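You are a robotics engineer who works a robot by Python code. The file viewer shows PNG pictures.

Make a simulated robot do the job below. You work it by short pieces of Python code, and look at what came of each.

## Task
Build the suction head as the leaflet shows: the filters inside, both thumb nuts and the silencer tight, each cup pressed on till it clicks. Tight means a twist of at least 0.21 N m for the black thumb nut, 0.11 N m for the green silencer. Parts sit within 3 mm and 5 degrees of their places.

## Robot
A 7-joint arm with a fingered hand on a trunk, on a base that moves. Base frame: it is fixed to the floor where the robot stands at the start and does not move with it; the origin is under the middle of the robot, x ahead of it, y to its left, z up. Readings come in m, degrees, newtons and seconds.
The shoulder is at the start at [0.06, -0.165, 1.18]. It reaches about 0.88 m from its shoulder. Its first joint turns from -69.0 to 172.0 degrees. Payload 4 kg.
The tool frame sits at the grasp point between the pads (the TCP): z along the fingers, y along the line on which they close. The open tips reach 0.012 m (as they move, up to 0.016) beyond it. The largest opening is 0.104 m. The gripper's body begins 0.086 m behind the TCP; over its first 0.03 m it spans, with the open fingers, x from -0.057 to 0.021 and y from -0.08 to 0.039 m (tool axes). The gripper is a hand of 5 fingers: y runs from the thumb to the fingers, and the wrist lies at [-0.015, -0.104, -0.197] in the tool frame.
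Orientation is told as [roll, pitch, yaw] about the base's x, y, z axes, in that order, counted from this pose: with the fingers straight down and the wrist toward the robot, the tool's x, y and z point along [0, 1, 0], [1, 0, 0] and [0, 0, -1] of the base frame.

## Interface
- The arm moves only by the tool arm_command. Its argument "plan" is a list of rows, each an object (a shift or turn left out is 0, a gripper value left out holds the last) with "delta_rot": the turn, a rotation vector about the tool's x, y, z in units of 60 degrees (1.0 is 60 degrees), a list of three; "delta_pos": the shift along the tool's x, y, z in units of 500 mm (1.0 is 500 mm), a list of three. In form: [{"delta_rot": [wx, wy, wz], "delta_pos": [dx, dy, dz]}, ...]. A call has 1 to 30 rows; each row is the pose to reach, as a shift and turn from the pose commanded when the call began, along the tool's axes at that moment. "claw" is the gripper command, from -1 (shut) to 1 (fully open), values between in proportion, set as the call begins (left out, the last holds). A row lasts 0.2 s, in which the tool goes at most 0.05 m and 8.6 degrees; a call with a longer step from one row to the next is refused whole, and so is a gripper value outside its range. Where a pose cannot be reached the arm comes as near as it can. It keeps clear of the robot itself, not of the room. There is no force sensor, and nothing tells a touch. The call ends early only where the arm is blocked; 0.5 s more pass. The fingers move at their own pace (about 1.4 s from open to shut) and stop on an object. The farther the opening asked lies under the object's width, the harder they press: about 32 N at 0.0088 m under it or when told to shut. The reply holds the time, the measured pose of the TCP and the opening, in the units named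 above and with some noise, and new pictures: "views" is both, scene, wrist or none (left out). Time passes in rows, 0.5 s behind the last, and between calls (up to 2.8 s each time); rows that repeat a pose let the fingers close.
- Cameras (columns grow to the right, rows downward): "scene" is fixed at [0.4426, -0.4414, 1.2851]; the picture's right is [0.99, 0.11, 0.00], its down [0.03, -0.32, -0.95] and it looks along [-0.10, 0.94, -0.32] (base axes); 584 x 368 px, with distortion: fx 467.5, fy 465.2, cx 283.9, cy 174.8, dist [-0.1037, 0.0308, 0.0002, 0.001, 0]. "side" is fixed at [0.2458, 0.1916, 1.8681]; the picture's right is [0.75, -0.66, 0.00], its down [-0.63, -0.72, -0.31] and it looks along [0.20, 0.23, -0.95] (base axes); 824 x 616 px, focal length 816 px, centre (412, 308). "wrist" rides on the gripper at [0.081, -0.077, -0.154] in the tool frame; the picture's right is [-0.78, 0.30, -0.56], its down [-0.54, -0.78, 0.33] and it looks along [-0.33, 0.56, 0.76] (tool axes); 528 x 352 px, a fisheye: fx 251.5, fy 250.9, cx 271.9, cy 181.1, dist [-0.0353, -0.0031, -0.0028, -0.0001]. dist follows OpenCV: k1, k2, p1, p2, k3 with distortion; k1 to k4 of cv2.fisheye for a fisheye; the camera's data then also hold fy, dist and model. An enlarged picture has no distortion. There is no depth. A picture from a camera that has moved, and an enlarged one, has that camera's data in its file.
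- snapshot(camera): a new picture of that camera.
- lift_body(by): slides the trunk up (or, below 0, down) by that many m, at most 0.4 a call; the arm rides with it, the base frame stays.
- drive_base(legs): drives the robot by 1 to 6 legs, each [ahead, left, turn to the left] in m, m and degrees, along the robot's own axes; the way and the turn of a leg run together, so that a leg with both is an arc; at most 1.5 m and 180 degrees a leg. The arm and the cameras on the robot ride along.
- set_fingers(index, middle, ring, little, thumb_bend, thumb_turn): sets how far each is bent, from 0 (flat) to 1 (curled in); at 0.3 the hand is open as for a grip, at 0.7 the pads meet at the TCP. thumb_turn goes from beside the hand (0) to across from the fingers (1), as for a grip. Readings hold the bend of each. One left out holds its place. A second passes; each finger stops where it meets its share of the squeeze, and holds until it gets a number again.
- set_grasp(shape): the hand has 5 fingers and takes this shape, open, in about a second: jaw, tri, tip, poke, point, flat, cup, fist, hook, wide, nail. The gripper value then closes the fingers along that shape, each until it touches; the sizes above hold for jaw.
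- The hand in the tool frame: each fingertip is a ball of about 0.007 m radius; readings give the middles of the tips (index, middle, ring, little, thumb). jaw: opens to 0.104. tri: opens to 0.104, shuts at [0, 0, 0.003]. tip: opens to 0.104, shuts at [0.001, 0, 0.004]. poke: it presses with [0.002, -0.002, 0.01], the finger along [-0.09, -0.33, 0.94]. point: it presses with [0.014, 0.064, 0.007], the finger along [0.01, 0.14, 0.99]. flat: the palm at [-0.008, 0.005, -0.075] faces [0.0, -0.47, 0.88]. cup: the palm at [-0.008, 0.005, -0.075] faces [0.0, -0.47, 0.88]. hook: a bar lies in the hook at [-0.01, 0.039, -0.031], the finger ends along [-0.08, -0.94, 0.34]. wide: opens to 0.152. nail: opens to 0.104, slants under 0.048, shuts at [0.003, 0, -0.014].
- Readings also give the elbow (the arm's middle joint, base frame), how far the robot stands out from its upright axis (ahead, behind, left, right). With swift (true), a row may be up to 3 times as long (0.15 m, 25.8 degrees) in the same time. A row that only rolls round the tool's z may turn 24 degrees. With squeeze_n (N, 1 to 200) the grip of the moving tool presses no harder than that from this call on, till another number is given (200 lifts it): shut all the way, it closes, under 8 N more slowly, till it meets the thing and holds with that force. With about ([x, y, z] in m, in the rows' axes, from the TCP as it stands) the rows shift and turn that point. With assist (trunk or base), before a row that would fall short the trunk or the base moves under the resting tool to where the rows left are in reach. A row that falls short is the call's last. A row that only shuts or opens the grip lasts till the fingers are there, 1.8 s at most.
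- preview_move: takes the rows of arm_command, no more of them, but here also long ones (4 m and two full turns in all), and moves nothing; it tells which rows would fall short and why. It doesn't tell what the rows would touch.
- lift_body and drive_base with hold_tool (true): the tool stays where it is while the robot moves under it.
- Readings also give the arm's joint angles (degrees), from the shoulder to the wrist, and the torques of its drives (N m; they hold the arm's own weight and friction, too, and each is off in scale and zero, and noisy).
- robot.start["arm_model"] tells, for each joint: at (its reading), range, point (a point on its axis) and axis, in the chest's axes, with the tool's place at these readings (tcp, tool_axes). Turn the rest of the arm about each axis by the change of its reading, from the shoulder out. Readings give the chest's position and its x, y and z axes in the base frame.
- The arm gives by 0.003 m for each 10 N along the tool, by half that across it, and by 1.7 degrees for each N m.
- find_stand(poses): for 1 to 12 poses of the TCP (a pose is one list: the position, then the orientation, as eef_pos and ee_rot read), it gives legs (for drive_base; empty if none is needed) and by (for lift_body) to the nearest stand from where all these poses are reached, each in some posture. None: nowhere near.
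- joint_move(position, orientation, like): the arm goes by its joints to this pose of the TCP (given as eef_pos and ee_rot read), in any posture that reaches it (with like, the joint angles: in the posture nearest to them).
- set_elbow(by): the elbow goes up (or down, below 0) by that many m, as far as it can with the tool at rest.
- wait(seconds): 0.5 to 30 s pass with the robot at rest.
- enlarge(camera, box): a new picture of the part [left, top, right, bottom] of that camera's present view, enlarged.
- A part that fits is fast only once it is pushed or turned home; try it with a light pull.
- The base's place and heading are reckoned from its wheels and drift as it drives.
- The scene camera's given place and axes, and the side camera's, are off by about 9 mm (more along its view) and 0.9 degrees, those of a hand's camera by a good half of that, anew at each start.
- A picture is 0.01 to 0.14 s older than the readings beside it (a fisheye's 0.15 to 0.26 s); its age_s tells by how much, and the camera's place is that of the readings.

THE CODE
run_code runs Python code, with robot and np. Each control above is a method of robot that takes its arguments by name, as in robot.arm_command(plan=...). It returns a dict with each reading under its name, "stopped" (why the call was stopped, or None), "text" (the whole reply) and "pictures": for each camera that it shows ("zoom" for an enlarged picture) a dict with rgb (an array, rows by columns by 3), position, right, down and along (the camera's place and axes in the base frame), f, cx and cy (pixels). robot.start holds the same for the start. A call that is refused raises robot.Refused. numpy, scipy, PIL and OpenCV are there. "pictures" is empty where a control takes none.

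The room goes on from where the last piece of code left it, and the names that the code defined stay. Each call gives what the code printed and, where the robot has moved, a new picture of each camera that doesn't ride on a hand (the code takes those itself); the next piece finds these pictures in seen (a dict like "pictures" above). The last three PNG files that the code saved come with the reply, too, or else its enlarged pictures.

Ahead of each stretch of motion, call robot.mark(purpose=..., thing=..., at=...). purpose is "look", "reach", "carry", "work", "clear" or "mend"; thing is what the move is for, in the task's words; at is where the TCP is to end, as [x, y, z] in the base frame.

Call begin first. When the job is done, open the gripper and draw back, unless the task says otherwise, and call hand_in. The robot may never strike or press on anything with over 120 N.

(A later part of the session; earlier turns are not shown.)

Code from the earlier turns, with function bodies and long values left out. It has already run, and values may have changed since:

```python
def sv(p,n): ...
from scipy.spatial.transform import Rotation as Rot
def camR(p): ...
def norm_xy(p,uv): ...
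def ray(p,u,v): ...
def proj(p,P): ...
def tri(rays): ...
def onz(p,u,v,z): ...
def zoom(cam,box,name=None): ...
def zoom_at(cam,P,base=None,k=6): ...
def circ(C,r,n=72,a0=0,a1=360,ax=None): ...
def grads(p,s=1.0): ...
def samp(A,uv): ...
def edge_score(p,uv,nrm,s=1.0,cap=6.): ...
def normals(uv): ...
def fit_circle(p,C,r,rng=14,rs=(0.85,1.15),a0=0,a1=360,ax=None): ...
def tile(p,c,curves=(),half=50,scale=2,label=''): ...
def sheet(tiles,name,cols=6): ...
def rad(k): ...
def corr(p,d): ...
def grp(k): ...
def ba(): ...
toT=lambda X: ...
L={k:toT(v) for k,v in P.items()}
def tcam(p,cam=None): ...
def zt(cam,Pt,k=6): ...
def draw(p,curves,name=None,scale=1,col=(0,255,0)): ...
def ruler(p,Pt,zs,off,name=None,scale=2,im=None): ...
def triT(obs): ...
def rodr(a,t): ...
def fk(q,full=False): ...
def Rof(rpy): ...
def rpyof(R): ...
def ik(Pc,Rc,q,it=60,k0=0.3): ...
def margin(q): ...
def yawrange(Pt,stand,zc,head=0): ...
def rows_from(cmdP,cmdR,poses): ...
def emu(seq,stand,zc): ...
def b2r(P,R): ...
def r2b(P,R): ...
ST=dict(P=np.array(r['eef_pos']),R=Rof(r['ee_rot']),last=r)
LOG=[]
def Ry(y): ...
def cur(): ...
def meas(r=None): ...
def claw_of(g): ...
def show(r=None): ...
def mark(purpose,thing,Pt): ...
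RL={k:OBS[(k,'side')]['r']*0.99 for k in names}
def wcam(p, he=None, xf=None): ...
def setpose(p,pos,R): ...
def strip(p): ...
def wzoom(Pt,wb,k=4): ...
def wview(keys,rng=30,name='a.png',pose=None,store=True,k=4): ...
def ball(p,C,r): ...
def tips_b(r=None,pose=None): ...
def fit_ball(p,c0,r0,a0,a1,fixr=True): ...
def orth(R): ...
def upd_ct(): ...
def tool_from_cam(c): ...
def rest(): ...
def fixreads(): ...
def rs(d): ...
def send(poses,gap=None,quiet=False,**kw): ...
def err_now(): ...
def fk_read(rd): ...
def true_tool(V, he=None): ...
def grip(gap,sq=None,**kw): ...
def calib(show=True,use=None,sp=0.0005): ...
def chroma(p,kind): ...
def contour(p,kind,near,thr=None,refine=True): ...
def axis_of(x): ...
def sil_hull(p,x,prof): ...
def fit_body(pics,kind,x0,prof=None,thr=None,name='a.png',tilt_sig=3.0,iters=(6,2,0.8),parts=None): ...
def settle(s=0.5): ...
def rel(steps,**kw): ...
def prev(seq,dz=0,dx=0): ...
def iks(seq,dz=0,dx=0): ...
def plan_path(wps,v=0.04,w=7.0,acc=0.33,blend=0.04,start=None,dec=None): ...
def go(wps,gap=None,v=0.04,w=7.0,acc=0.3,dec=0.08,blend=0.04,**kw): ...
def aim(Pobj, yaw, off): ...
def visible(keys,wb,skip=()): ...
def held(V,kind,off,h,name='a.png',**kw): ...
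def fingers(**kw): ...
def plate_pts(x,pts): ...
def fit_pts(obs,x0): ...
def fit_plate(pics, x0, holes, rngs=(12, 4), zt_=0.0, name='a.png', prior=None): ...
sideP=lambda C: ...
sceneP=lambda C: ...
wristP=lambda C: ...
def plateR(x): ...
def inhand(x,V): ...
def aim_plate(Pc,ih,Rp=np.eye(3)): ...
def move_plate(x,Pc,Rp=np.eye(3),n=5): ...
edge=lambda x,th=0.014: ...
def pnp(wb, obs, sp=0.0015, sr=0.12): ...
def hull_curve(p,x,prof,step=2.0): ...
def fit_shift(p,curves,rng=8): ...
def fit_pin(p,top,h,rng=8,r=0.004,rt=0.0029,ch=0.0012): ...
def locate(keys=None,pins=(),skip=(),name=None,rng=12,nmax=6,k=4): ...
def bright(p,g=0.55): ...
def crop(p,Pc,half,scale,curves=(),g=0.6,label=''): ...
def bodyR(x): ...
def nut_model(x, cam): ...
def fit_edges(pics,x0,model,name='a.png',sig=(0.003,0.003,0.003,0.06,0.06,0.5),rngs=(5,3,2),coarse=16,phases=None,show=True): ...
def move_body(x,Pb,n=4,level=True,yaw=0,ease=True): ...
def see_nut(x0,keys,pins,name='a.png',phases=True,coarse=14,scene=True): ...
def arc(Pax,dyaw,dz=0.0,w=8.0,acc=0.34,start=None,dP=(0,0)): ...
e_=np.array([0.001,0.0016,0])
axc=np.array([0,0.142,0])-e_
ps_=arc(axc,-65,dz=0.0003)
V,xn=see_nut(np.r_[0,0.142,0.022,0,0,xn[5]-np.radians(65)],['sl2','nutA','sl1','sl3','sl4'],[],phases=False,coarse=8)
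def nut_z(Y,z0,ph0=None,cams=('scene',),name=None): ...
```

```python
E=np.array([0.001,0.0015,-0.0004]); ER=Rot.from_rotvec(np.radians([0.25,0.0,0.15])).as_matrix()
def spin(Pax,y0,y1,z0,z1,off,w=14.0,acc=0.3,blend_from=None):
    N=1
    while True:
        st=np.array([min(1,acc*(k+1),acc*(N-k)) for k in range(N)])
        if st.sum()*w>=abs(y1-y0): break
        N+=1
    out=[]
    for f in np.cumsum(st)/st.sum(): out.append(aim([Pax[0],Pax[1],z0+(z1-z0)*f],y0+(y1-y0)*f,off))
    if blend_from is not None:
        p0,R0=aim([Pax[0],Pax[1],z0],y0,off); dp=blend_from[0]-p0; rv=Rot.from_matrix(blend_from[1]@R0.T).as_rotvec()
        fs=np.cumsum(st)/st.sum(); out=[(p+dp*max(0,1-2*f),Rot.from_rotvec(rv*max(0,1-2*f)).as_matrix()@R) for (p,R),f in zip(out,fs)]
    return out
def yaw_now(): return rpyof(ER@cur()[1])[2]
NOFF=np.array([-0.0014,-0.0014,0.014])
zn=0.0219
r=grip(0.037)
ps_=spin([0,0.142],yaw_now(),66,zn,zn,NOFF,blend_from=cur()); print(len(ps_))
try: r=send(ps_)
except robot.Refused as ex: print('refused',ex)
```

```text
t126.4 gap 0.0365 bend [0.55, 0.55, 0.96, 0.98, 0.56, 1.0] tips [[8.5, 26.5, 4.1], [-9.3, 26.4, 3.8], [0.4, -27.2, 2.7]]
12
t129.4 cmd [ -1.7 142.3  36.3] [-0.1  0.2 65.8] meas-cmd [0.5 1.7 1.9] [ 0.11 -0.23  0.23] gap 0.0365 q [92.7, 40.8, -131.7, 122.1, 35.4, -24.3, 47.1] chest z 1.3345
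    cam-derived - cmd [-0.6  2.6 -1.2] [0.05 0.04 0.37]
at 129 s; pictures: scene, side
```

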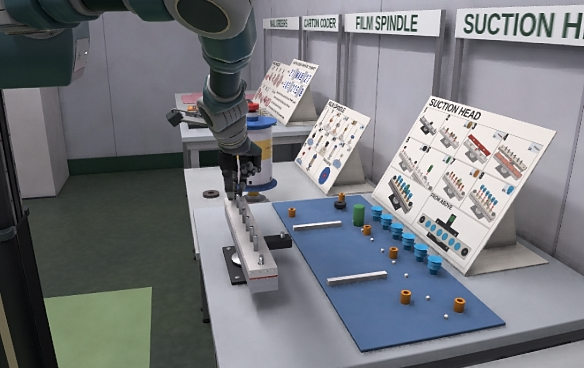

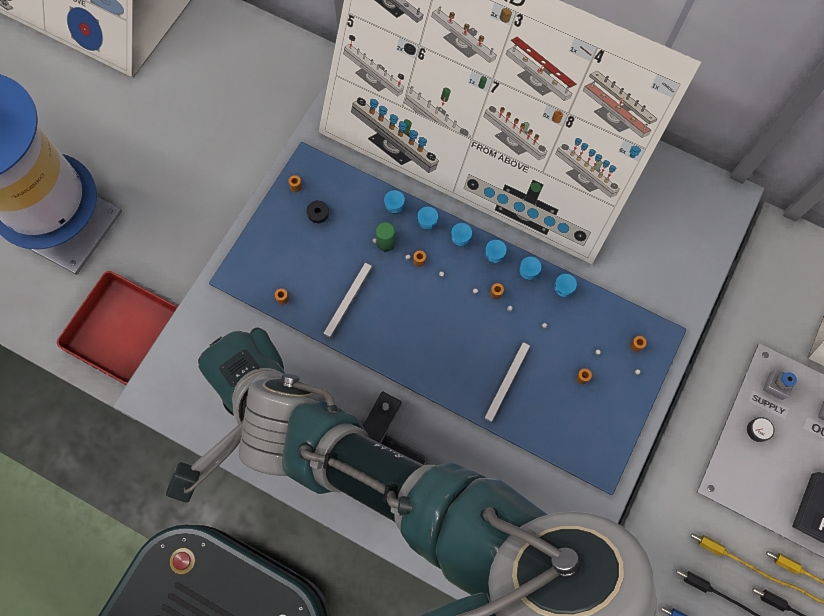

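```python
def nut_in_cam(x0,name=None,phases=True):
    # nut pose against the hand, from the wrist camera alone
    wb=wcam(strip(robot.snapshot(camera='wrist')['pictures']['wrist'])); pt,Rt=true_tool(dict(pose=wb))
    C=pt+Rt@NOFF; x=fit_edges([wzoom(C+[0,0,0.008],wb,6)],np.r_[C,0,0,0],nut_model,name=name,sig=(0.003,0.003,0.003,0.01,0.01,0.5),phases=np.radians(np.arange(0,30,5)),coarse=22,show=False)
    o=Rt.T@(x[:3]-pt); ph=(np.degrees(x[5])-rpyof(Rt)[2])%30; print('   nut in tool',np.round(o*1000,1),'phase-yaw %.1f'%ph,'abs phase %.1f'%(np.degrees(x[5])%30)); return o,ph
r=grip(0.0,14); nut_in_cam(None,'b.png'); print(r['joint torques'])
r=send(spin([0,0.142],66,-44,zn,zn-0.0014,NOFF,w=11)); print(r['joint torques'],r['finger_gap']); settle()
nut_in_cam(None,'c.png'); xz=nut_z(0.142,0.0215,name='a.png')
```

```text
t130.9 gap 0.0197 bend [0.64, 0.63, 0.98, 0.99, 0.59, 1.0] tips [[8.5, 13.1, 3.7], [-9.3, 16.5, 4.4], [0.4, -21.6, 2.8]]
   nut in tool [-1.8 -2.2 14.2] phase-yaw 13.4 abs phase 19.6
[12.48, -0.01, 4.61, 1.8, -0.21, 0.31, -0.01]
t134.0 cmd [  1.  140.5  34.9] [ -0.2  -0.2 -44.1] meas-cmd [2.4 0.4 2.8] [ 0.27 -0.26 -0.07] gap 0.0202 q [63.1, 21.7, -100.3, 119.1, 35.4, -115.5, 140.7] chest z 1.3305
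    cam-derived - cmd [ 1.1  2.3 -0.5] [ 0.51 -0.38 -0.1 ]
[11.01, -1.11, 4.32, 3.49, 0.12, -0.28, -0.1] 0.0202
   nut in tool [-1.3 -1.2 14.2] phase-yaw 12.1 abs phase 27.9
bottom [  0.11 142.    21.45] tilt [-0.88 -0.76] phase 1.7
at 135 s; pictures: scene, side, b.png, c.png, a.png
```

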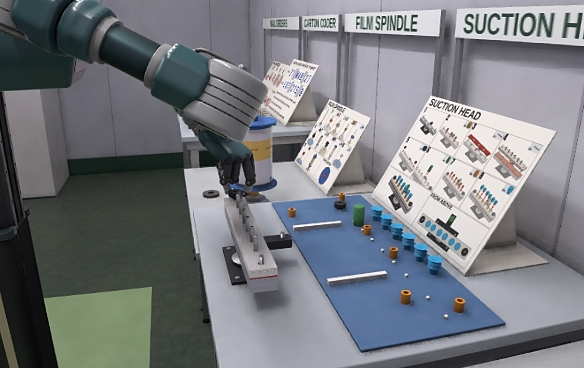

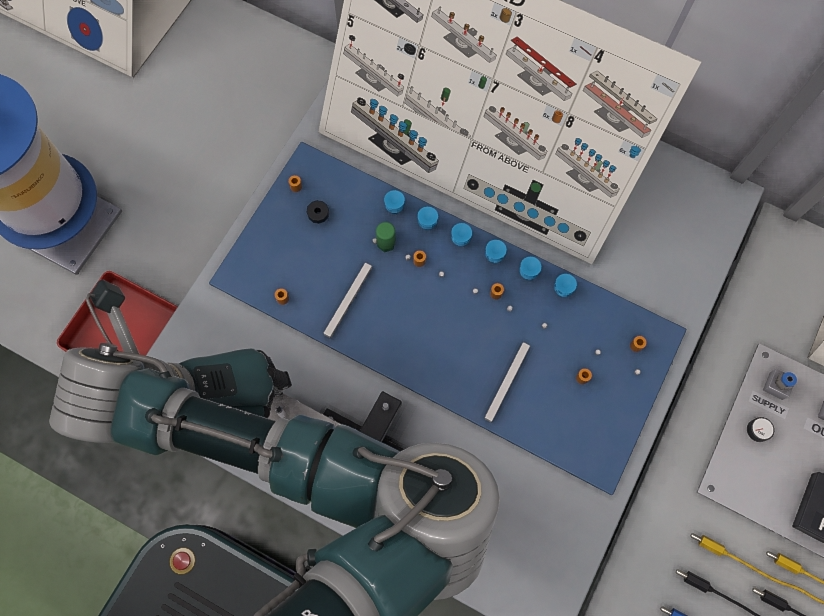

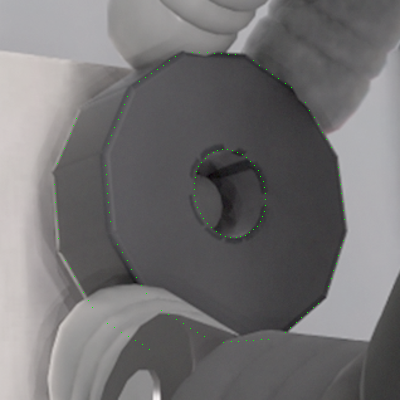

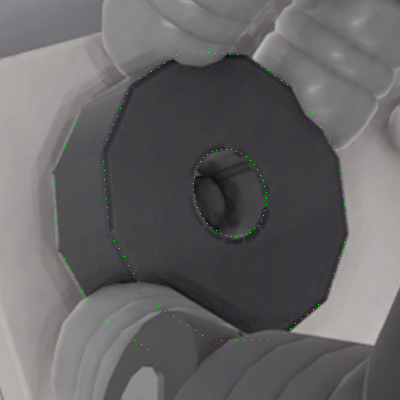

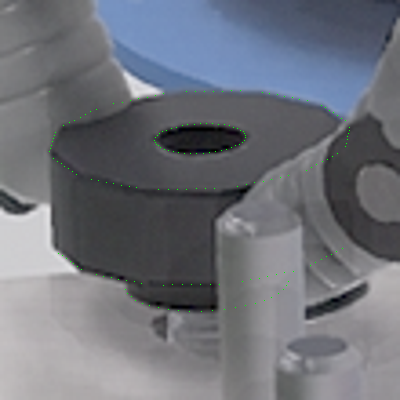

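```python
def stroke(Y,zn,y_hi,y_lo,sq=14,first_open=True,w=12):
    if first_open: send([cur()],0.037,quiet=True)
    send(spin([0,Y],yaw_now(),y_hi,zn,zn,NOFF,w=15,blend_from=cur()),quiet=True)
    send([cur()],0.0,quiet=True,squeeze_n=sq)
    dz=1.25e-3*(y_hi-y_lo)/360
    r=send(spin([0,Y],y_hi,y_lo,zn,zn-dz,NOFF,w=w),quiet=True); tq=r['joint torques']; g=r['finger_gap']; q=r['joint angles']
    send([cur()],0.037,quiet=True)
    print('t%.0f'%ST['last']['time'],'tq',tq[4:],'gap',g,'q6',q[5],end=' '); x=nut_z(Y,zn-dz,name='a.png'); return x[2]
zn=0.02145
for i in range(5):
    z=stroke(0.142,zn,68,-38,first_open=(i==0))
    if abs(z-(zn-0.00037))>0.0004: print('unexpected height'); break
    zn=z
```

```text
t145 tq [-0.06, -0.81, -0.09] gap 0.0196 q6 -115.7 bottom [  0.04 142.    21.16] tilt [-0.09 -0.04] phase 9.2
t153 tq [-0.41, 0.2, 0.03] gap 0.0195 q6 -115.5 bottom [  0.04 142.    20.74] tilt [-0.3   0.05] phase 0.7
t161 tq [0.35, -0.8, -0.12] gap 0.0202 q6 -115.5 bottom [ -0.03 142.    20.42] tilt [-0.26 -0.03] phase 9.1
t169 tq [0.05, -0.49, -0.1] gap 0.0203 q6 -115.5 bottom [  0.03 142.    20.02] tilt [-0.25  0.07] phase 2.5
t178 tq [0.33, -0.63, -0.12] gap 0.0213 q6 -115.7 bottom [  0.03 142.    19.65] tilt [-0.44  0.01] phase 22.0
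at 178 s; pictures: scene, side, a.png
```

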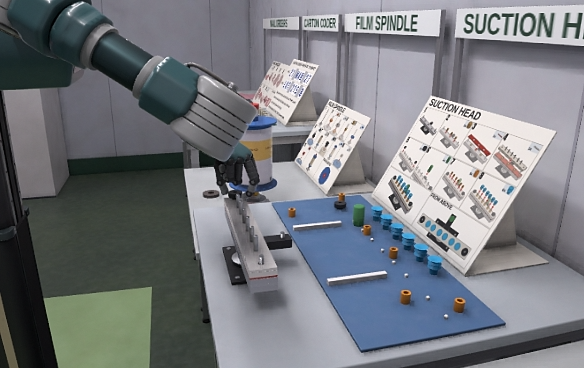

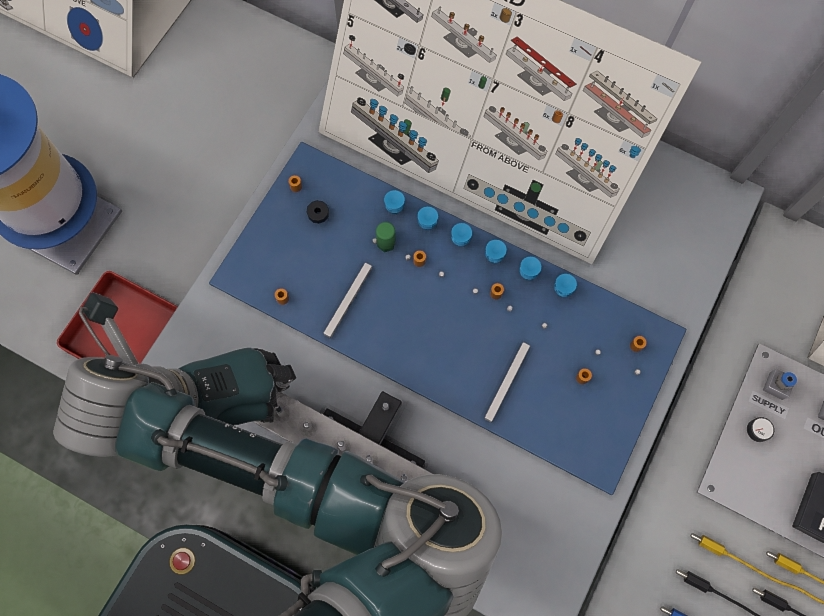

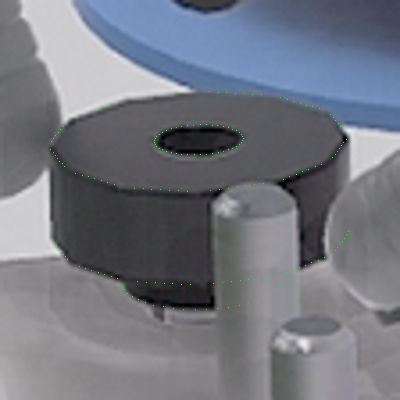

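```python
for i in range(6):
    z=stroke(0.142,zn,68,-33,first_open=False)
    if abs(z-(zn-0.00035))>0.0003: print('unexpected height'); zn=z; break
    zn=z
```

```text
t186 tq [0.06, -0.34, -0.06] gap 0.024 q6 -113.1 bottom [ -0.06 142.    19.32] tilt [-0.4  -0.02] phase 9.7
t194 tq [0.37, -0.64, -0.15] gap 0.02 q6 -113.5 bottom [ -0.03 142.    18.98] tilt [-0.18  0.04] phase 28.4
t202 tq [0.34, -0.48, -0.12] gap 0.0163 q6 -113.6 bottom [ -0.01 142.    18.65] tilt [-0.29  0.03] phase 20.5
t210 tq [-0.21, -0.58, -0.08] gap 0.0211 q6 -114.1 bottom [ -0.04 142.    18.34] tilt [-0.14 -0.03] phase 4.8
t217 tq [0.08, -0.86, -0.1] gap 0.0186 q6 -114.1 bottom [ -0.03 142.    18.  ] tilt [-0.37  0.01] phase 9.9
t225 tq [-0.25, -0.16, -0.02] gap 0.0192 q6 -114.3 bottom [  0.04 142.    17.65] tilt [-0.48  0.03] phase 28.7
at 225 s; pictures: scene, side, a.png
```

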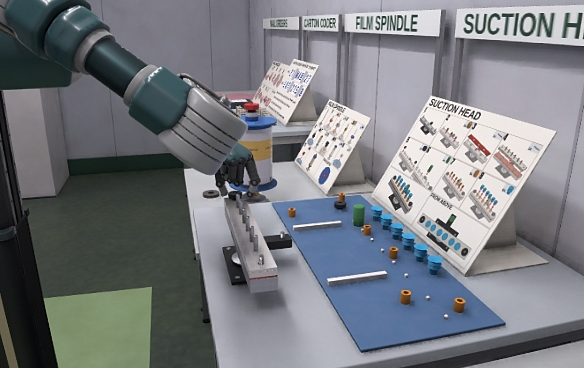

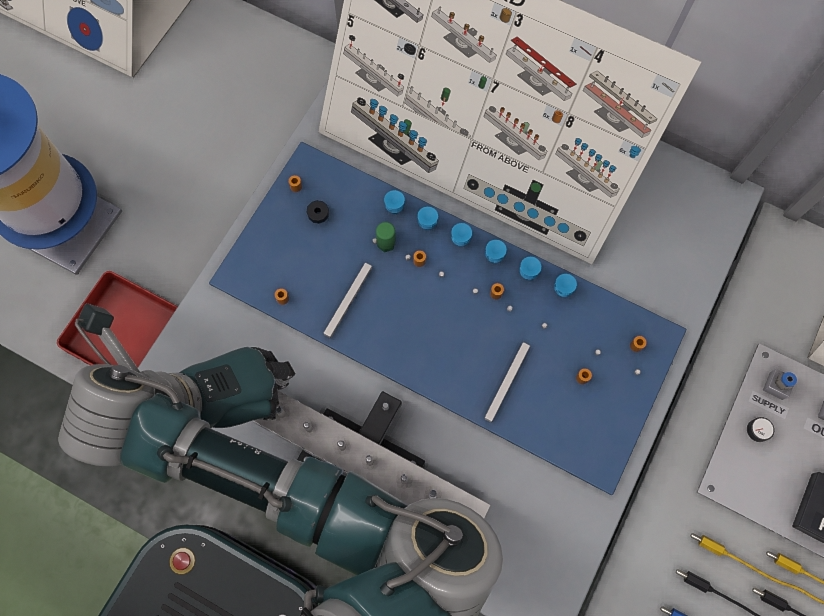

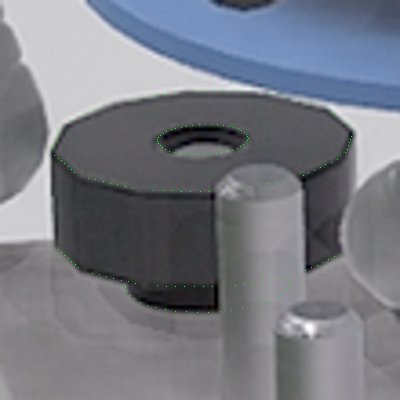

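```python
def wrench_rows(rd,zoff=0.004):
    p,R,ax,pp=fk(np.radians(rd['joint angles']),True); c=p+R@[0,0,zoff]
    return np.hstack([np.cross(ax,c-pp),ax])      # tau = J^T [F;M] (load put on the nut)
def twist(rd,rd0,sig=(0.8,0.8,0.5,0.4,0.08,0.08,0.03)):
    A_=wrench_rows(rd); d=np.array(rd['joint torques'])-np.array(rd0['joint torques']); s=np.array(sig)
    Pr=np.diag(1/np.array([6,6,6,0.05,0.05,2.0])); M=np.vstack([A_/s[:,None],Pr]); b=np.r_[d/s,np.zeros(6)]
    w=np.linalg.lstsq(M,b,rcond=None)[0]; sd=np.sqrt(np.linalg.inv(M.T@M)[5,5]); return w,sd
for i in range(len(LOG)-1):
    a,b=LOG[i][2],LOG[i+1][2]
    if a['time']>130 and a['finger_gap']<0.026 and b['finger_gap']>0.033:
        w,sd=twist(a,b); print(a['time'],np.round(w,2),'sd %.2f'%sd, a['joint torques'][4:],b['joint torques'][4:])
```

```text
134.0 [-3.44  0.45  0.31 -0.01  0.   -0.04] sd 0.05 [0.12, -0.28, -0.1] [-0.55, -0.38, -0.02]
143.4 [-3.25 -1.89  1.77  0.    0.01 -0.09] sd 0.05 [-0.06, -0.81, -0.09] [-0.64, -0.27, -0.03]
151.5 [-1.29  2.43 -0.55 -0.01  0.   -0.07] sd 0.05 [-0.41, 0.2, 0.03] [-0.64, -0.31, -0.03]
159.5 [-4.76 -2.1   0.41 -0.    0.01 -0.14] sd 0.05 [0.35, -0.8, -0.12] [-0.66, -0.27, -0.03]
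167.5 [-4.28 -0.33  1.67 -0.01 -0.   -0.08] sd 0.05 [0.05, -0.49, -0.1] [-0.65, -0.27, -0.03]
176.7 [-4.58 -1.39  0.02 -0.01  0.   -0.12] sd 0.05 [0.33, -0.63, -0.12] [-0.63, -0.26, -0.03]
184.5 [-3.93  0.    0.62 -0.01  0.01 -0.1 ] sd 0.05 [0.06, -0.34, -0.06] [-0.69, -0.26, -0.02]
192.3 [-4.74 -1.86 -0.28  0.    0.01 -0.11] sd 0.05 [0.37, -0.64, -0.15] [-0.68, -0.22, -0.04]
200.1 [-4.62 -1.07 -0.87 -0.   -0.   -0.1 ] sd 0.05 [0.34, -0.48, -0.12] [-0.68, -0.23, -0.02]
208.0 [-4.19 -0.88  3.2   0.    0.   -0.12] sd 0.05 [-0.21, -0.58, -0.08] [-0.77, -0.17, -0.06]
215.7 [-3.14 -2.8  -0.75  0.    0.01 -0.14] sd 0.05 [0.08, -0.86, -0.1] [-0.69, -0.2, -0.04]
223.9 [-2.39  0.63 -0.01 -0.   -0.   -0.07] sd 0.05 [-0.25, -0.16, -0.02] [-0.69, -0.22, -0.02]
at 225 s; pictures: none, as the robot has not moved
```

```python
zn=stroke(0.142,zn,68,-33,first_open=False); w_,sd=twist(LOG[-2][2],LOG[-1][2]); print(np.round(w_,2))
ref=LOG[-1][2]
# gravity model of the wrist drives from open-hand readings, so the twist can be read at any pose
def grav_rows(rd):
    q=np.radians(rd['joint angles']); p,R,ax,pp=fk(q,True); g=np.array([0,0,1.]); out=[]
    for j in (4,5,6):
        row=[ax[j]@np.cross(p-pp[j],g)]+[ax[j]@np.cross(R[:,k],g) for k in range(3)]+[1.0*(j==k) for k in (4,5,6)]+[(ax[j]@np.cross(pp[6]-pp[j],g)) if j<6 else 0]
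        out.append(row)
    return np.array(out)
op=[l[2] for l in LOG if l[2]['finger_gap']>0.032 and not 92<l[2]['time']<106 and not 75<l[2]['time']<87]
A_=np.vstack([grav_rows(r_) for r_ in op]); b_=np.concatenate([r_['joint torques'][4:] for r_ in op])
GP=np.linalg.lstsq(A_,b_,rcond=None)[0]; print(GP,(A_@GP-b_).reshape(-1,3).std(0))
def gauge(rd,show=True):
    A_=wrench_rows(rd)[4:]; d=np.array(rd['joint torques'][4:])-grav_rows(rd)@GP; s=np.array([0.08,0.08,0.03])
    M=np.vstack([A_/s[:,None],np.diag(1/np.array([6,6,3,0.05,0.05,2.0]))]); w=np.linalg.lstsq(M,np.r_[d/s,np.zeros(6)],rcond=None)[0]
    if show: print('t%.1f yaw %.1f twist %.2f'%(rd['time'],rpyof(r2b(rd['eef_pos'],Rof(rd['ee_rot']))[1])[2],w[5]),'F',np.round(w[:3],1),'gap',rd['finger_gap'])
    return w[5]
for l in LOG[-8:]: gauge(l[2])
```

```text
t233 tq [0.1, -0.41, -0.07] gap 0.0201 q6 -114.7 bottom [ -0.01 142.    17.32] tilt [-0.18 -0.13] phase 7.8
[-4.31 -0.18  0.69 -0.01  0.   -0.12]
[-4184.4778    62.6133   583.113   1018.3661    -0.3116    -0.0811    -0.037  -4383.1604] [0.0602 0.0421 0.021 ]
t219.7 yaw 68.0 twist 0.03 F [-0.6 -0.1 -0. ] gap 0.0378
t221.2 yaw 68.0 twist 0.03 F [-0.6 -0.8 -0.1] gap 0.0204
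t223.9 yaw -33.2 twist -0.08 F [-2.3  0.5 -0.3] gap 0.0192
t225.4 yaw -32.8 twist -0.01 F [-0.1  0.  -0. ] gap 0.0371
t227.8 yaw 68.1 twist 0.06 F [-0.5 -0.1 -0. ] gap 0.0371
t229.1 yaw 68.0 twist -0.01 F [ 0.9 -0.4 -0. ] gap 0.0226
t231.8 yaw -33.5 twist -0.12 F [-4.  -0.5 -0.5] gap 0.0201
t233.3 yaw -33.1 twist 0.00 F [-0.2  0.  -0. ] gap 0.0391
at 233 s; pictures: scene, side, a.png
```

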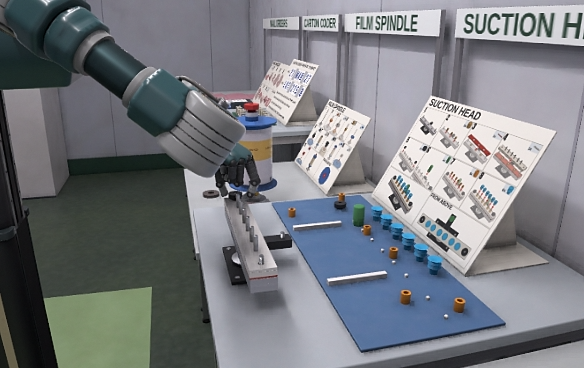

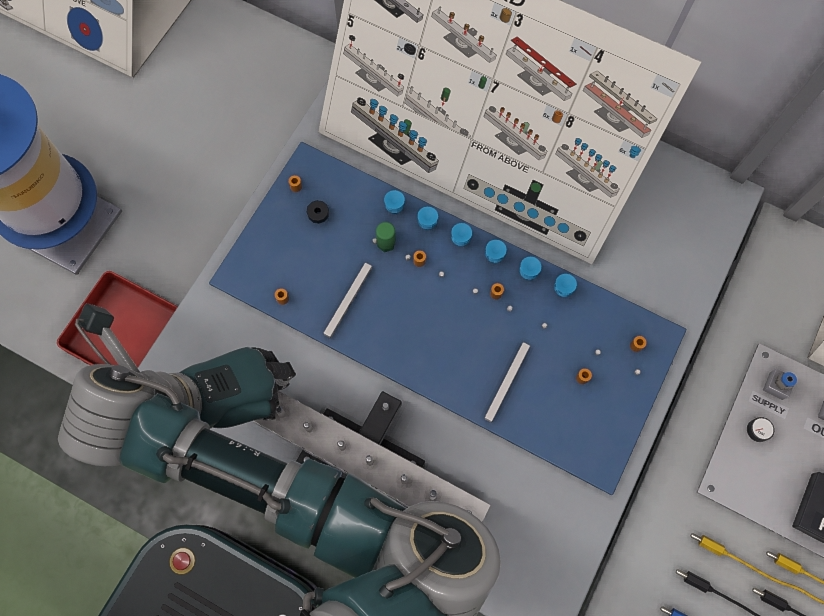

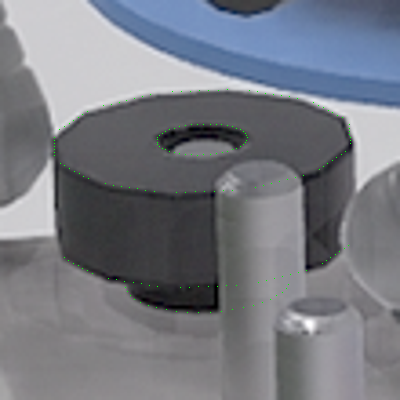

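```python
send(spin([0,0.142],yaw_now(),68,zn,zn,NOFF,w=15,blend_from=cur()),quiet=True)
r=send([cur()],0.0,quiet=True,squeeze_n=24); gauge(r); nut_in_cam(None)
y=68
for step in (55,23,23):
    r=send(spin([0,0.142],y,y-step,zn,zn,NOFF,w=9),quiet=True); y-=step
    m=gauge(r); nut_in_cam(None,'b.png')
    if m<-0.40: break
xz=nut_z(0.142,zn,name='a.png')
```

```text
t237.8 yaw 67.9 twist -0.05 F [ 0.3 -1.9 -0.2] gap 0.0189
   nut in tool [-2.6 -2.2 14.2] phase-yaw 4.2 abs phase 12.2
t240.1 yaw 12.6 twist -0.08 F [-2.  -3.1 -0.4] gap 0.0138
   nut in tool [-1.9 -2.  14.7] phase-yaw 14.4 abs phase 27.1
t241.5 yaw -10.1 twist -0.10 F [-3.1 -2.8 -0.4] gap 0.0093
   nut in tool [-3.7 -1.8 15.4] phase-yaw 14.6 abs phase 4.6
t242.9 yaw -33.5 twist -0.18 F [-6.2 -0.3 -0.7] gap 0.0088
   nut in tool [-2.6 -2.  15.7] phase-yaw 12.4 abs phase 9.2
bottom [ -0.16 142.    17.02] tilt [-0.35  0.  ] phase 7.2
at 243 s; pictures: scene, side, b.png, a.png
```

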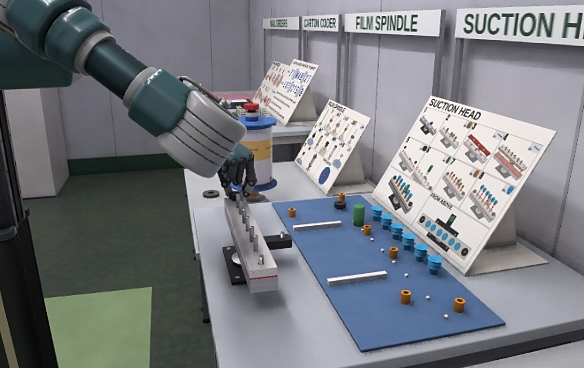

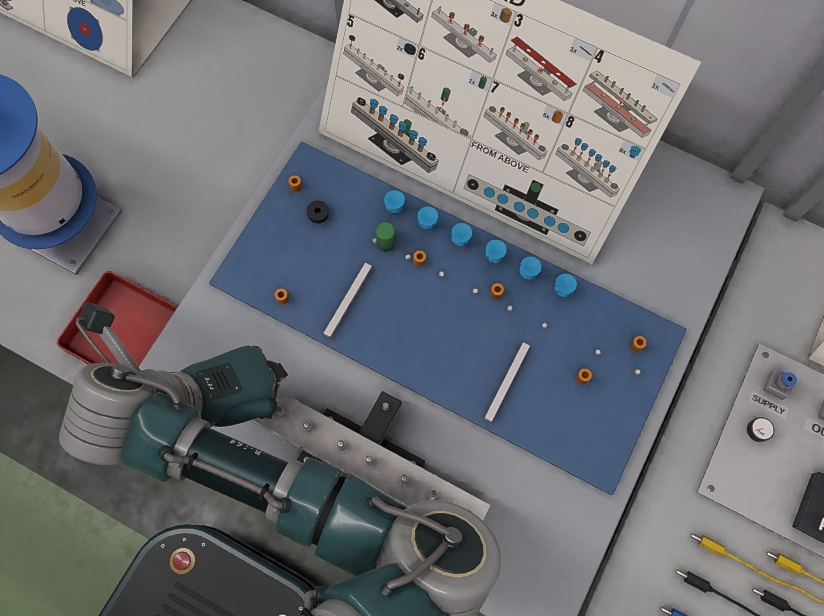

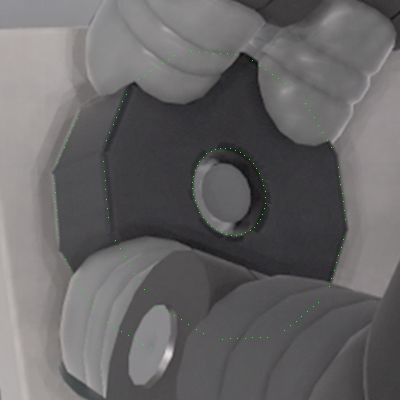

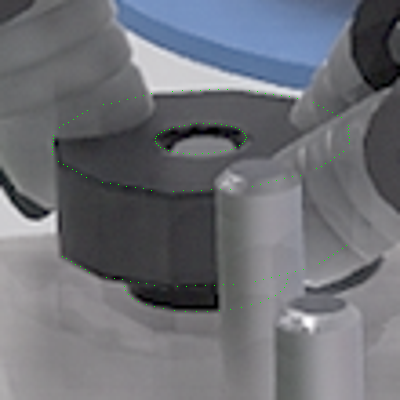

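```python
zn=0.017
send([cur()],0.037,quiet=True); gauge(ST['last']); nut_in_cam(None)
NOFF=np.array([-0.0014,-0.0014,0.0122])
send(spin([0,0.142],yaw_now(),45,zn,zn,NOFF,w=15,blend_from=cur()),quiet=True)
r=send([cur()],0.0,quiet=True,squeeze_n=22); gauge(r); nut_in_cam(None,'c.png')
y=45
for step in (14,14,14):
    r=send(spin([0,0.142],y,y-step,zn,zn,NOFF,w=7),quiet=True); y-=step
    m=gauge(r); nut_in_cam(None,'b.png')
    if m<-0.40: break
xz=nut_z(0.142,zn,name='a.png')
```

```text
t244.3 yaw -33.3 twist 0.00 F [-0.2  0.  -0. ] gap 0.0393
   nut in tool [-1.   1.3 14.3] phase-yaw 9.1 abs phase 6.0
t247.5 yaw 44.6 twist -0.02 F [ 0.  -0.5 -0. ] gap 0.0239
   nut in tool [-1.2 -1.9 11. ] phase-yaw 21.9 abs phase 6.7
t249.2 yaw 31.2 twist -0.03 F [1.  0.7 0.2] gap 0.0174
   nut in tool [-3.1 -0.6 12.4] phase-yaw 29.5 abs phase 0.7
t250.5 yaw 17.2 twist -0.07 F [1.2 0.4 0.2] gap 0.0174
   nut in tool [-2.8 -0.6 12.3] phase-yaw 28.7 abs phase 16.1
t251.8 yaw 3.3 twist -0.21 F [ 0.4 -2.4 -0. ] gap 0.018
   nut in tool [-3.2 -0.4 12.3] phase-yaw 28.2 abs phase 1.6
bottom [  0.1  142.    16.84] tilt [-0.15 -0.  ] phase 1.3
at 252 s; pictures: scene, side, c.png, b.png, a.png
```

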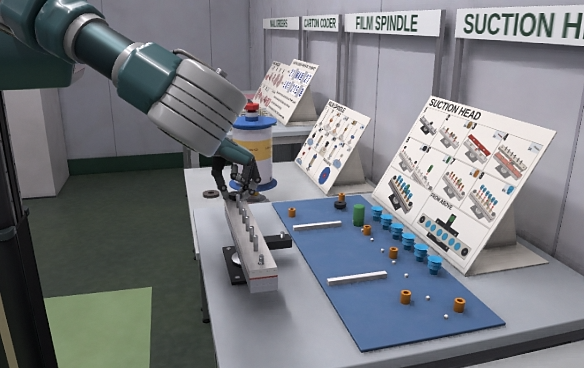

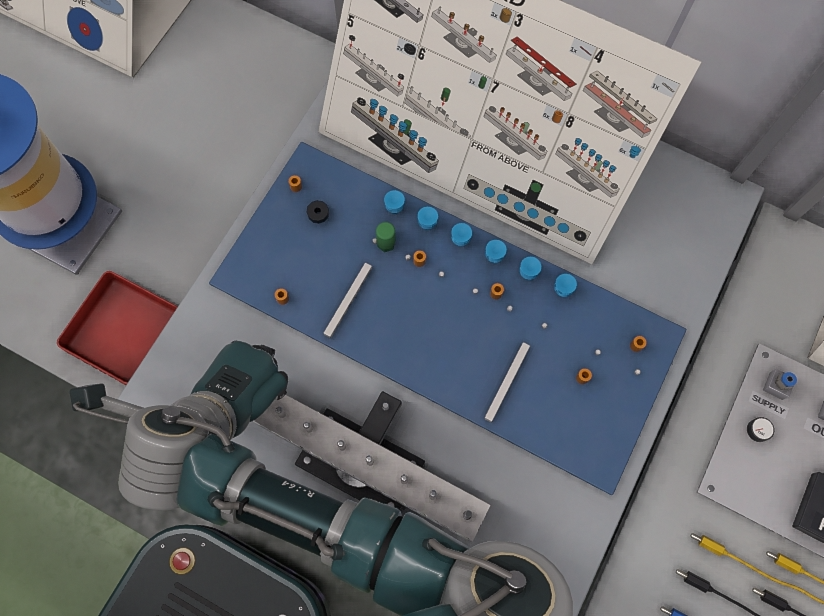

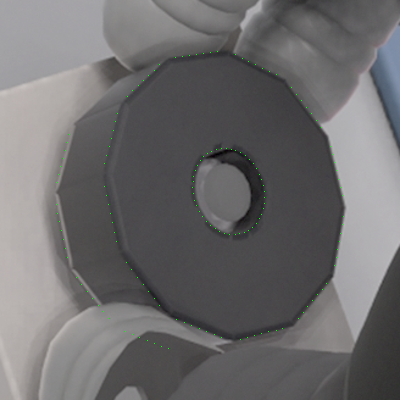

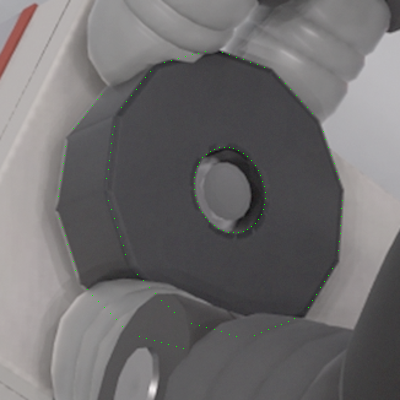

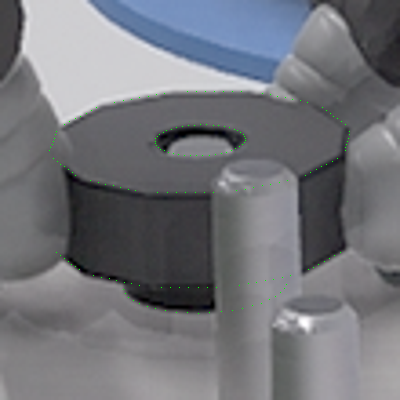

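```python
for step in (11,11,11):
    r=send(spin([0,0.142],y,y-step,zn,zn,NOFF,w=6),quiet=True); y-=step
    m=gauge(r); nut_in_cam(None,'b.png')
    if m<-0.40: break
xz=nut_z(0.142,zn,name='a.png')
```

```text
t253.1 yaw -7.5 twist -0.26 F [-0.6 -2.5 -0.1] gap 0.0178
   nut in tool [-2.9 -0.4 12.2] phase-yaw 0.5 abs phase 23.1
t254.5 yaw -18.6 twist -0.34 F [-2.9 -2.2 -0.3] gap 0.0176
   nut in tool [-3.1  0.1 12.5] phase-yaw 5.4 abs phase 16.9
t256.0 yaw -30.3 twist -0.26 F [-12.4  -3.6  -1.4] gap 0.0124
   nut in tool [-1.5 -3.8 14.7] phase-yaw 22.1 abs phase 22.0
bottom [ -0.04 142.    16.81] tilt [-0.61  0.02] phase 8.1
at 256 s; pictures: scene, side, b.png, a.png
```

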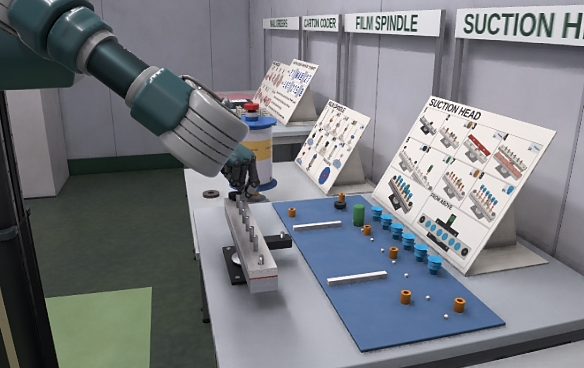

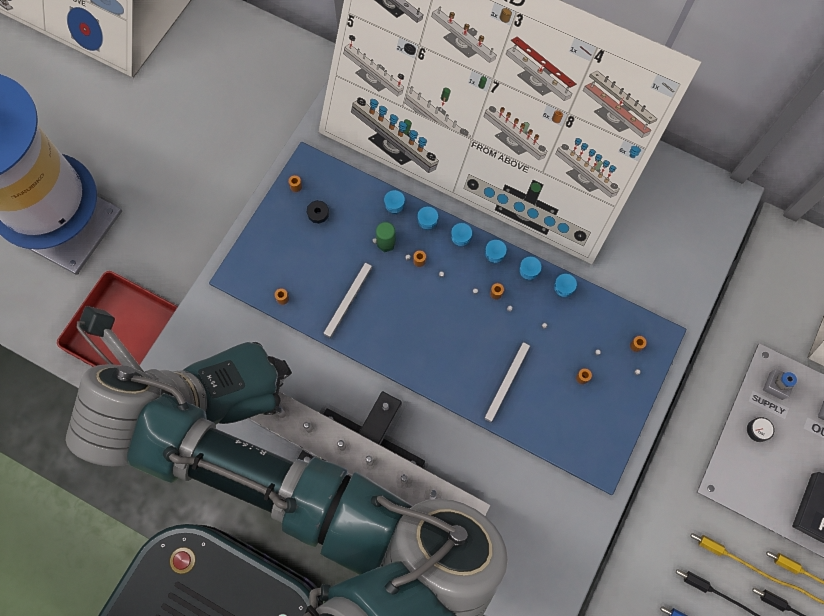

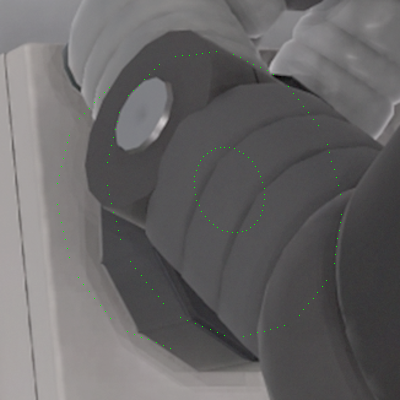

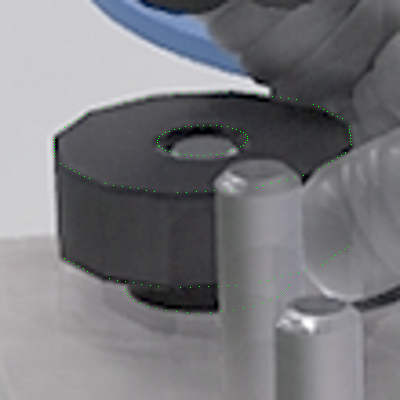

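```python
mark('clear','thumb nut',cur()[0])
r=grip(0.046); gauge(r); nut_in_cam(None,'b.png'); xz=nut_z(0.142,zn,name='a.png')
```

```text
t257.4 gap 0.0463 bend [0.52, 0.52, 0.95, 0.96, 0.53, 1.0] tips [[8.4, 29.8, 4.4], [-8.6, 30.1, 4.0], [-0.2, -31.2, 2.8]]
t257.4 yaw -30.2 twist -0.03 F [0. 0. 0.] gap 0.0463
   nut in tool [-1.7  0.6 12. ] phase-yaw 11.1 abs phase 11.1
bottom [ -0.02 142.    17.06] tilt [-0.15 -0.02] phase 11.5
at 257 s; pictures: scene, side, b.png, a.png
```

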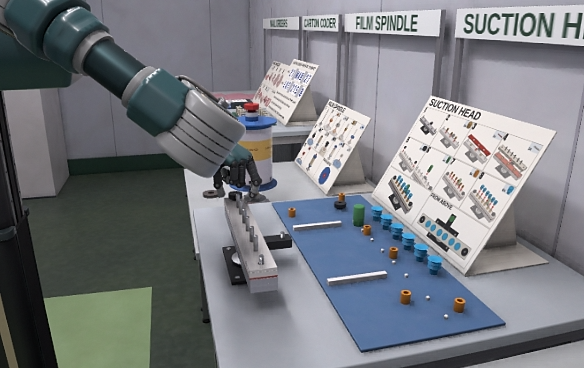

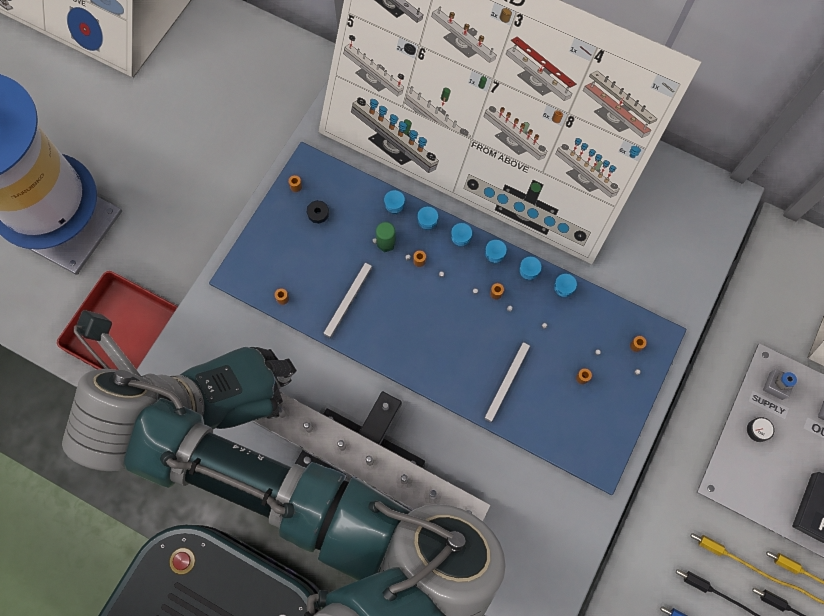

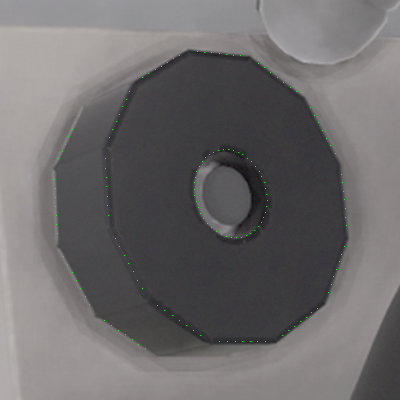

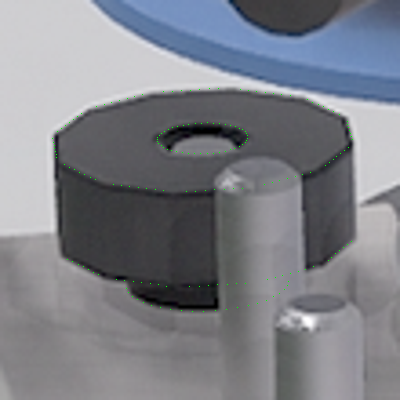

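```python
def tighten(Y,zn,y0,steps,goal=0.33,sq=26,ymin=-33,close=True,X=0.0,meas=None):
    meas=meas or nut_in_cam
    if close:
        r=send([cur()],0.0,quiet=True,squeeze_n=sq); gauge(r); meas(None,'c.png')
    y=y0
    for step in steps:
        if y-step<ymin: break
        r=send(spin([X,Y],y,y-step,zn,zn,NOFF,w=7 if step>8 else 4),quiet=True); y-=step
        m=gauge(r); meas(None,'b.png')
        if m<-goal: break
    return y,m
mark('mend','thumb nut',cur()[0])
NOFF=np.array([0.0005,-0.0016,0.0124])
send(spin([0,0.142],yaw_now(),66,zn,zn,NOFF,w=15,blend_from=cur()),gap=0.038,quiet=True)
y,m=tighten(0.142,zn,66,(14,12,12,12),goal=0.2)
xz=nut_z(0.142,zn,name='a.png')
```

```text
t261.0 yaw 66.0 twist 0.02 F [0.1 1.  0.1] gap 0.0225
   nut in tool [ 0.3 -2.4 12.3] phase-yaw 5.0 abs phase 11.1
t262.4 yaw 52.1 twist -0.06 F [0.5 1.1 0.2] gap 0.0161
   nut in tool [-1.2 -1.  12.5] phase-yaw 18.6 abs phase 10.9
t263.7 yaw 40.6 twist -0.28 F [ 4.8 -2.3  0.2] gap 0.0174
   nut in tool [-3.8 -0.1 13.6] phase-yaw 20.5 abs phase 1.2
bottom [  0.06 142.    16.83] tilt [-0.11 -0.12] phase 11.7
at 264 s; pictures: scene, side, c.png, b.png, a.png
```

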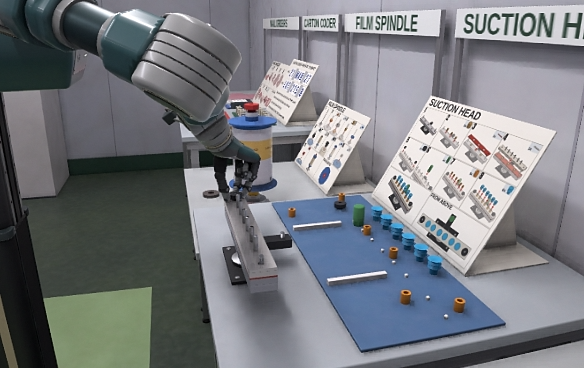

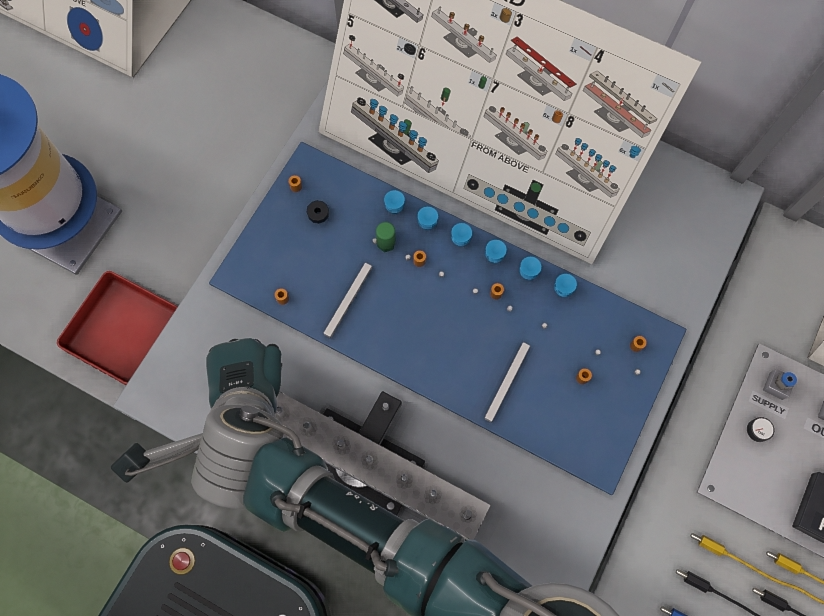

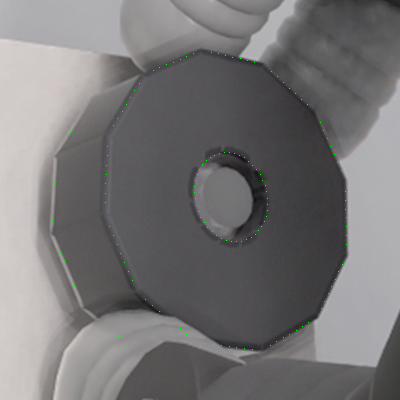

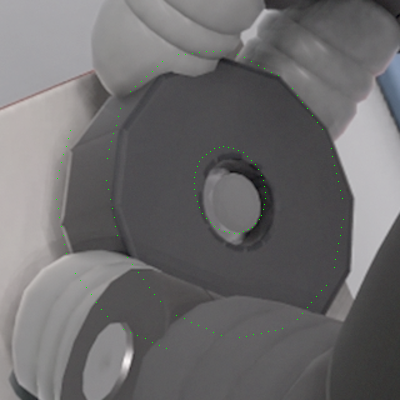

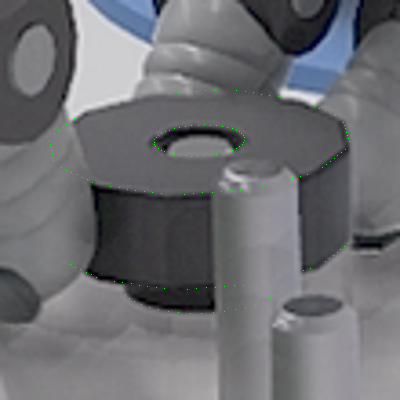

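```python
mark('clear','thumb nut',cur()[0])
r=grip(0.044); nut_in_cam(None); nut_z(0.142,zn)
E=np.array([0.001,0.0013,0.0]); ER=Rot.from_rotvec(np.radians([0.3,0.05,0.1])).as_matrix()
pg,Rg=aim([L['nutA'][0],L['nutA'][1],-0.0558],-5,[-0.0018,-0.0015,0.013]); mark('reach','thumb nut',pg)
c0,R0_=cur()
r=go([(c0+[0,0,0.05],R0_),([pg[0],pg[1],0.05],Rg),(pg,Rg)],blend=[0.03,0.05]); settle()
V=locate(keys=['nutA','sl1']); pt,Rt=V['tool']; print('nut bottom in tool',Rt.T@(np.r_[L['nutA'][:2],-0.0558]-pt)*1000)
tp=tips_b(pose=(pt,Rt))
p=zt('scene',pt); draw(p,[ball(p,tp[i],0.007) for i in (0,1,4)]+[circ(L[k],RL[k]) for k in ('nutA','sl1')],'a.png',1.4)
```

```text
t265.4 gap 0.0438 bend [0.53, 0.53, 0.95, 0.97, 0.53, 1.0] tips [[9.6, 28.0, 3.9], [-8.7, 29.0, 3.6], [1.1, -30.2, 3.4]]
   nut in tool [ 0.8 -2.2 11.5] phase-yaw 1.5 abs phase 11.3
bottom [ -0.01 142.    17.09] tilt [-0.14 -0.13] phase 10.0
t269.1 cmd [264.  211.7 -42.8] [-0.3 -0.1 -5.1] meas-cmd [-0.   0.9  0.4] [-0.07 -0.17  0.28] gap 0.0438 q [66.1, 7.7, -98.9, 60.2, 34.0, -56.3, 81.3] chest z 1.3314
    cam-derived - cmd [-0.6  1.4 -1.9] [0.08 0.07 0.41]
tool [264.88 212.42 -43.98] [-0.23 -0.03 -4.68] true-cmd [ 0.86  0.69 -1.18] [0.07 0.04 0.42] true-cam [ 0.99 -1.04  0.44] res {'nutA': 0.0, 'sl1': 0.01}
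nut bottom in tool [-1.124  -1.4253 11.8253]
at 270 s; pictures: scene, side, a.png
```

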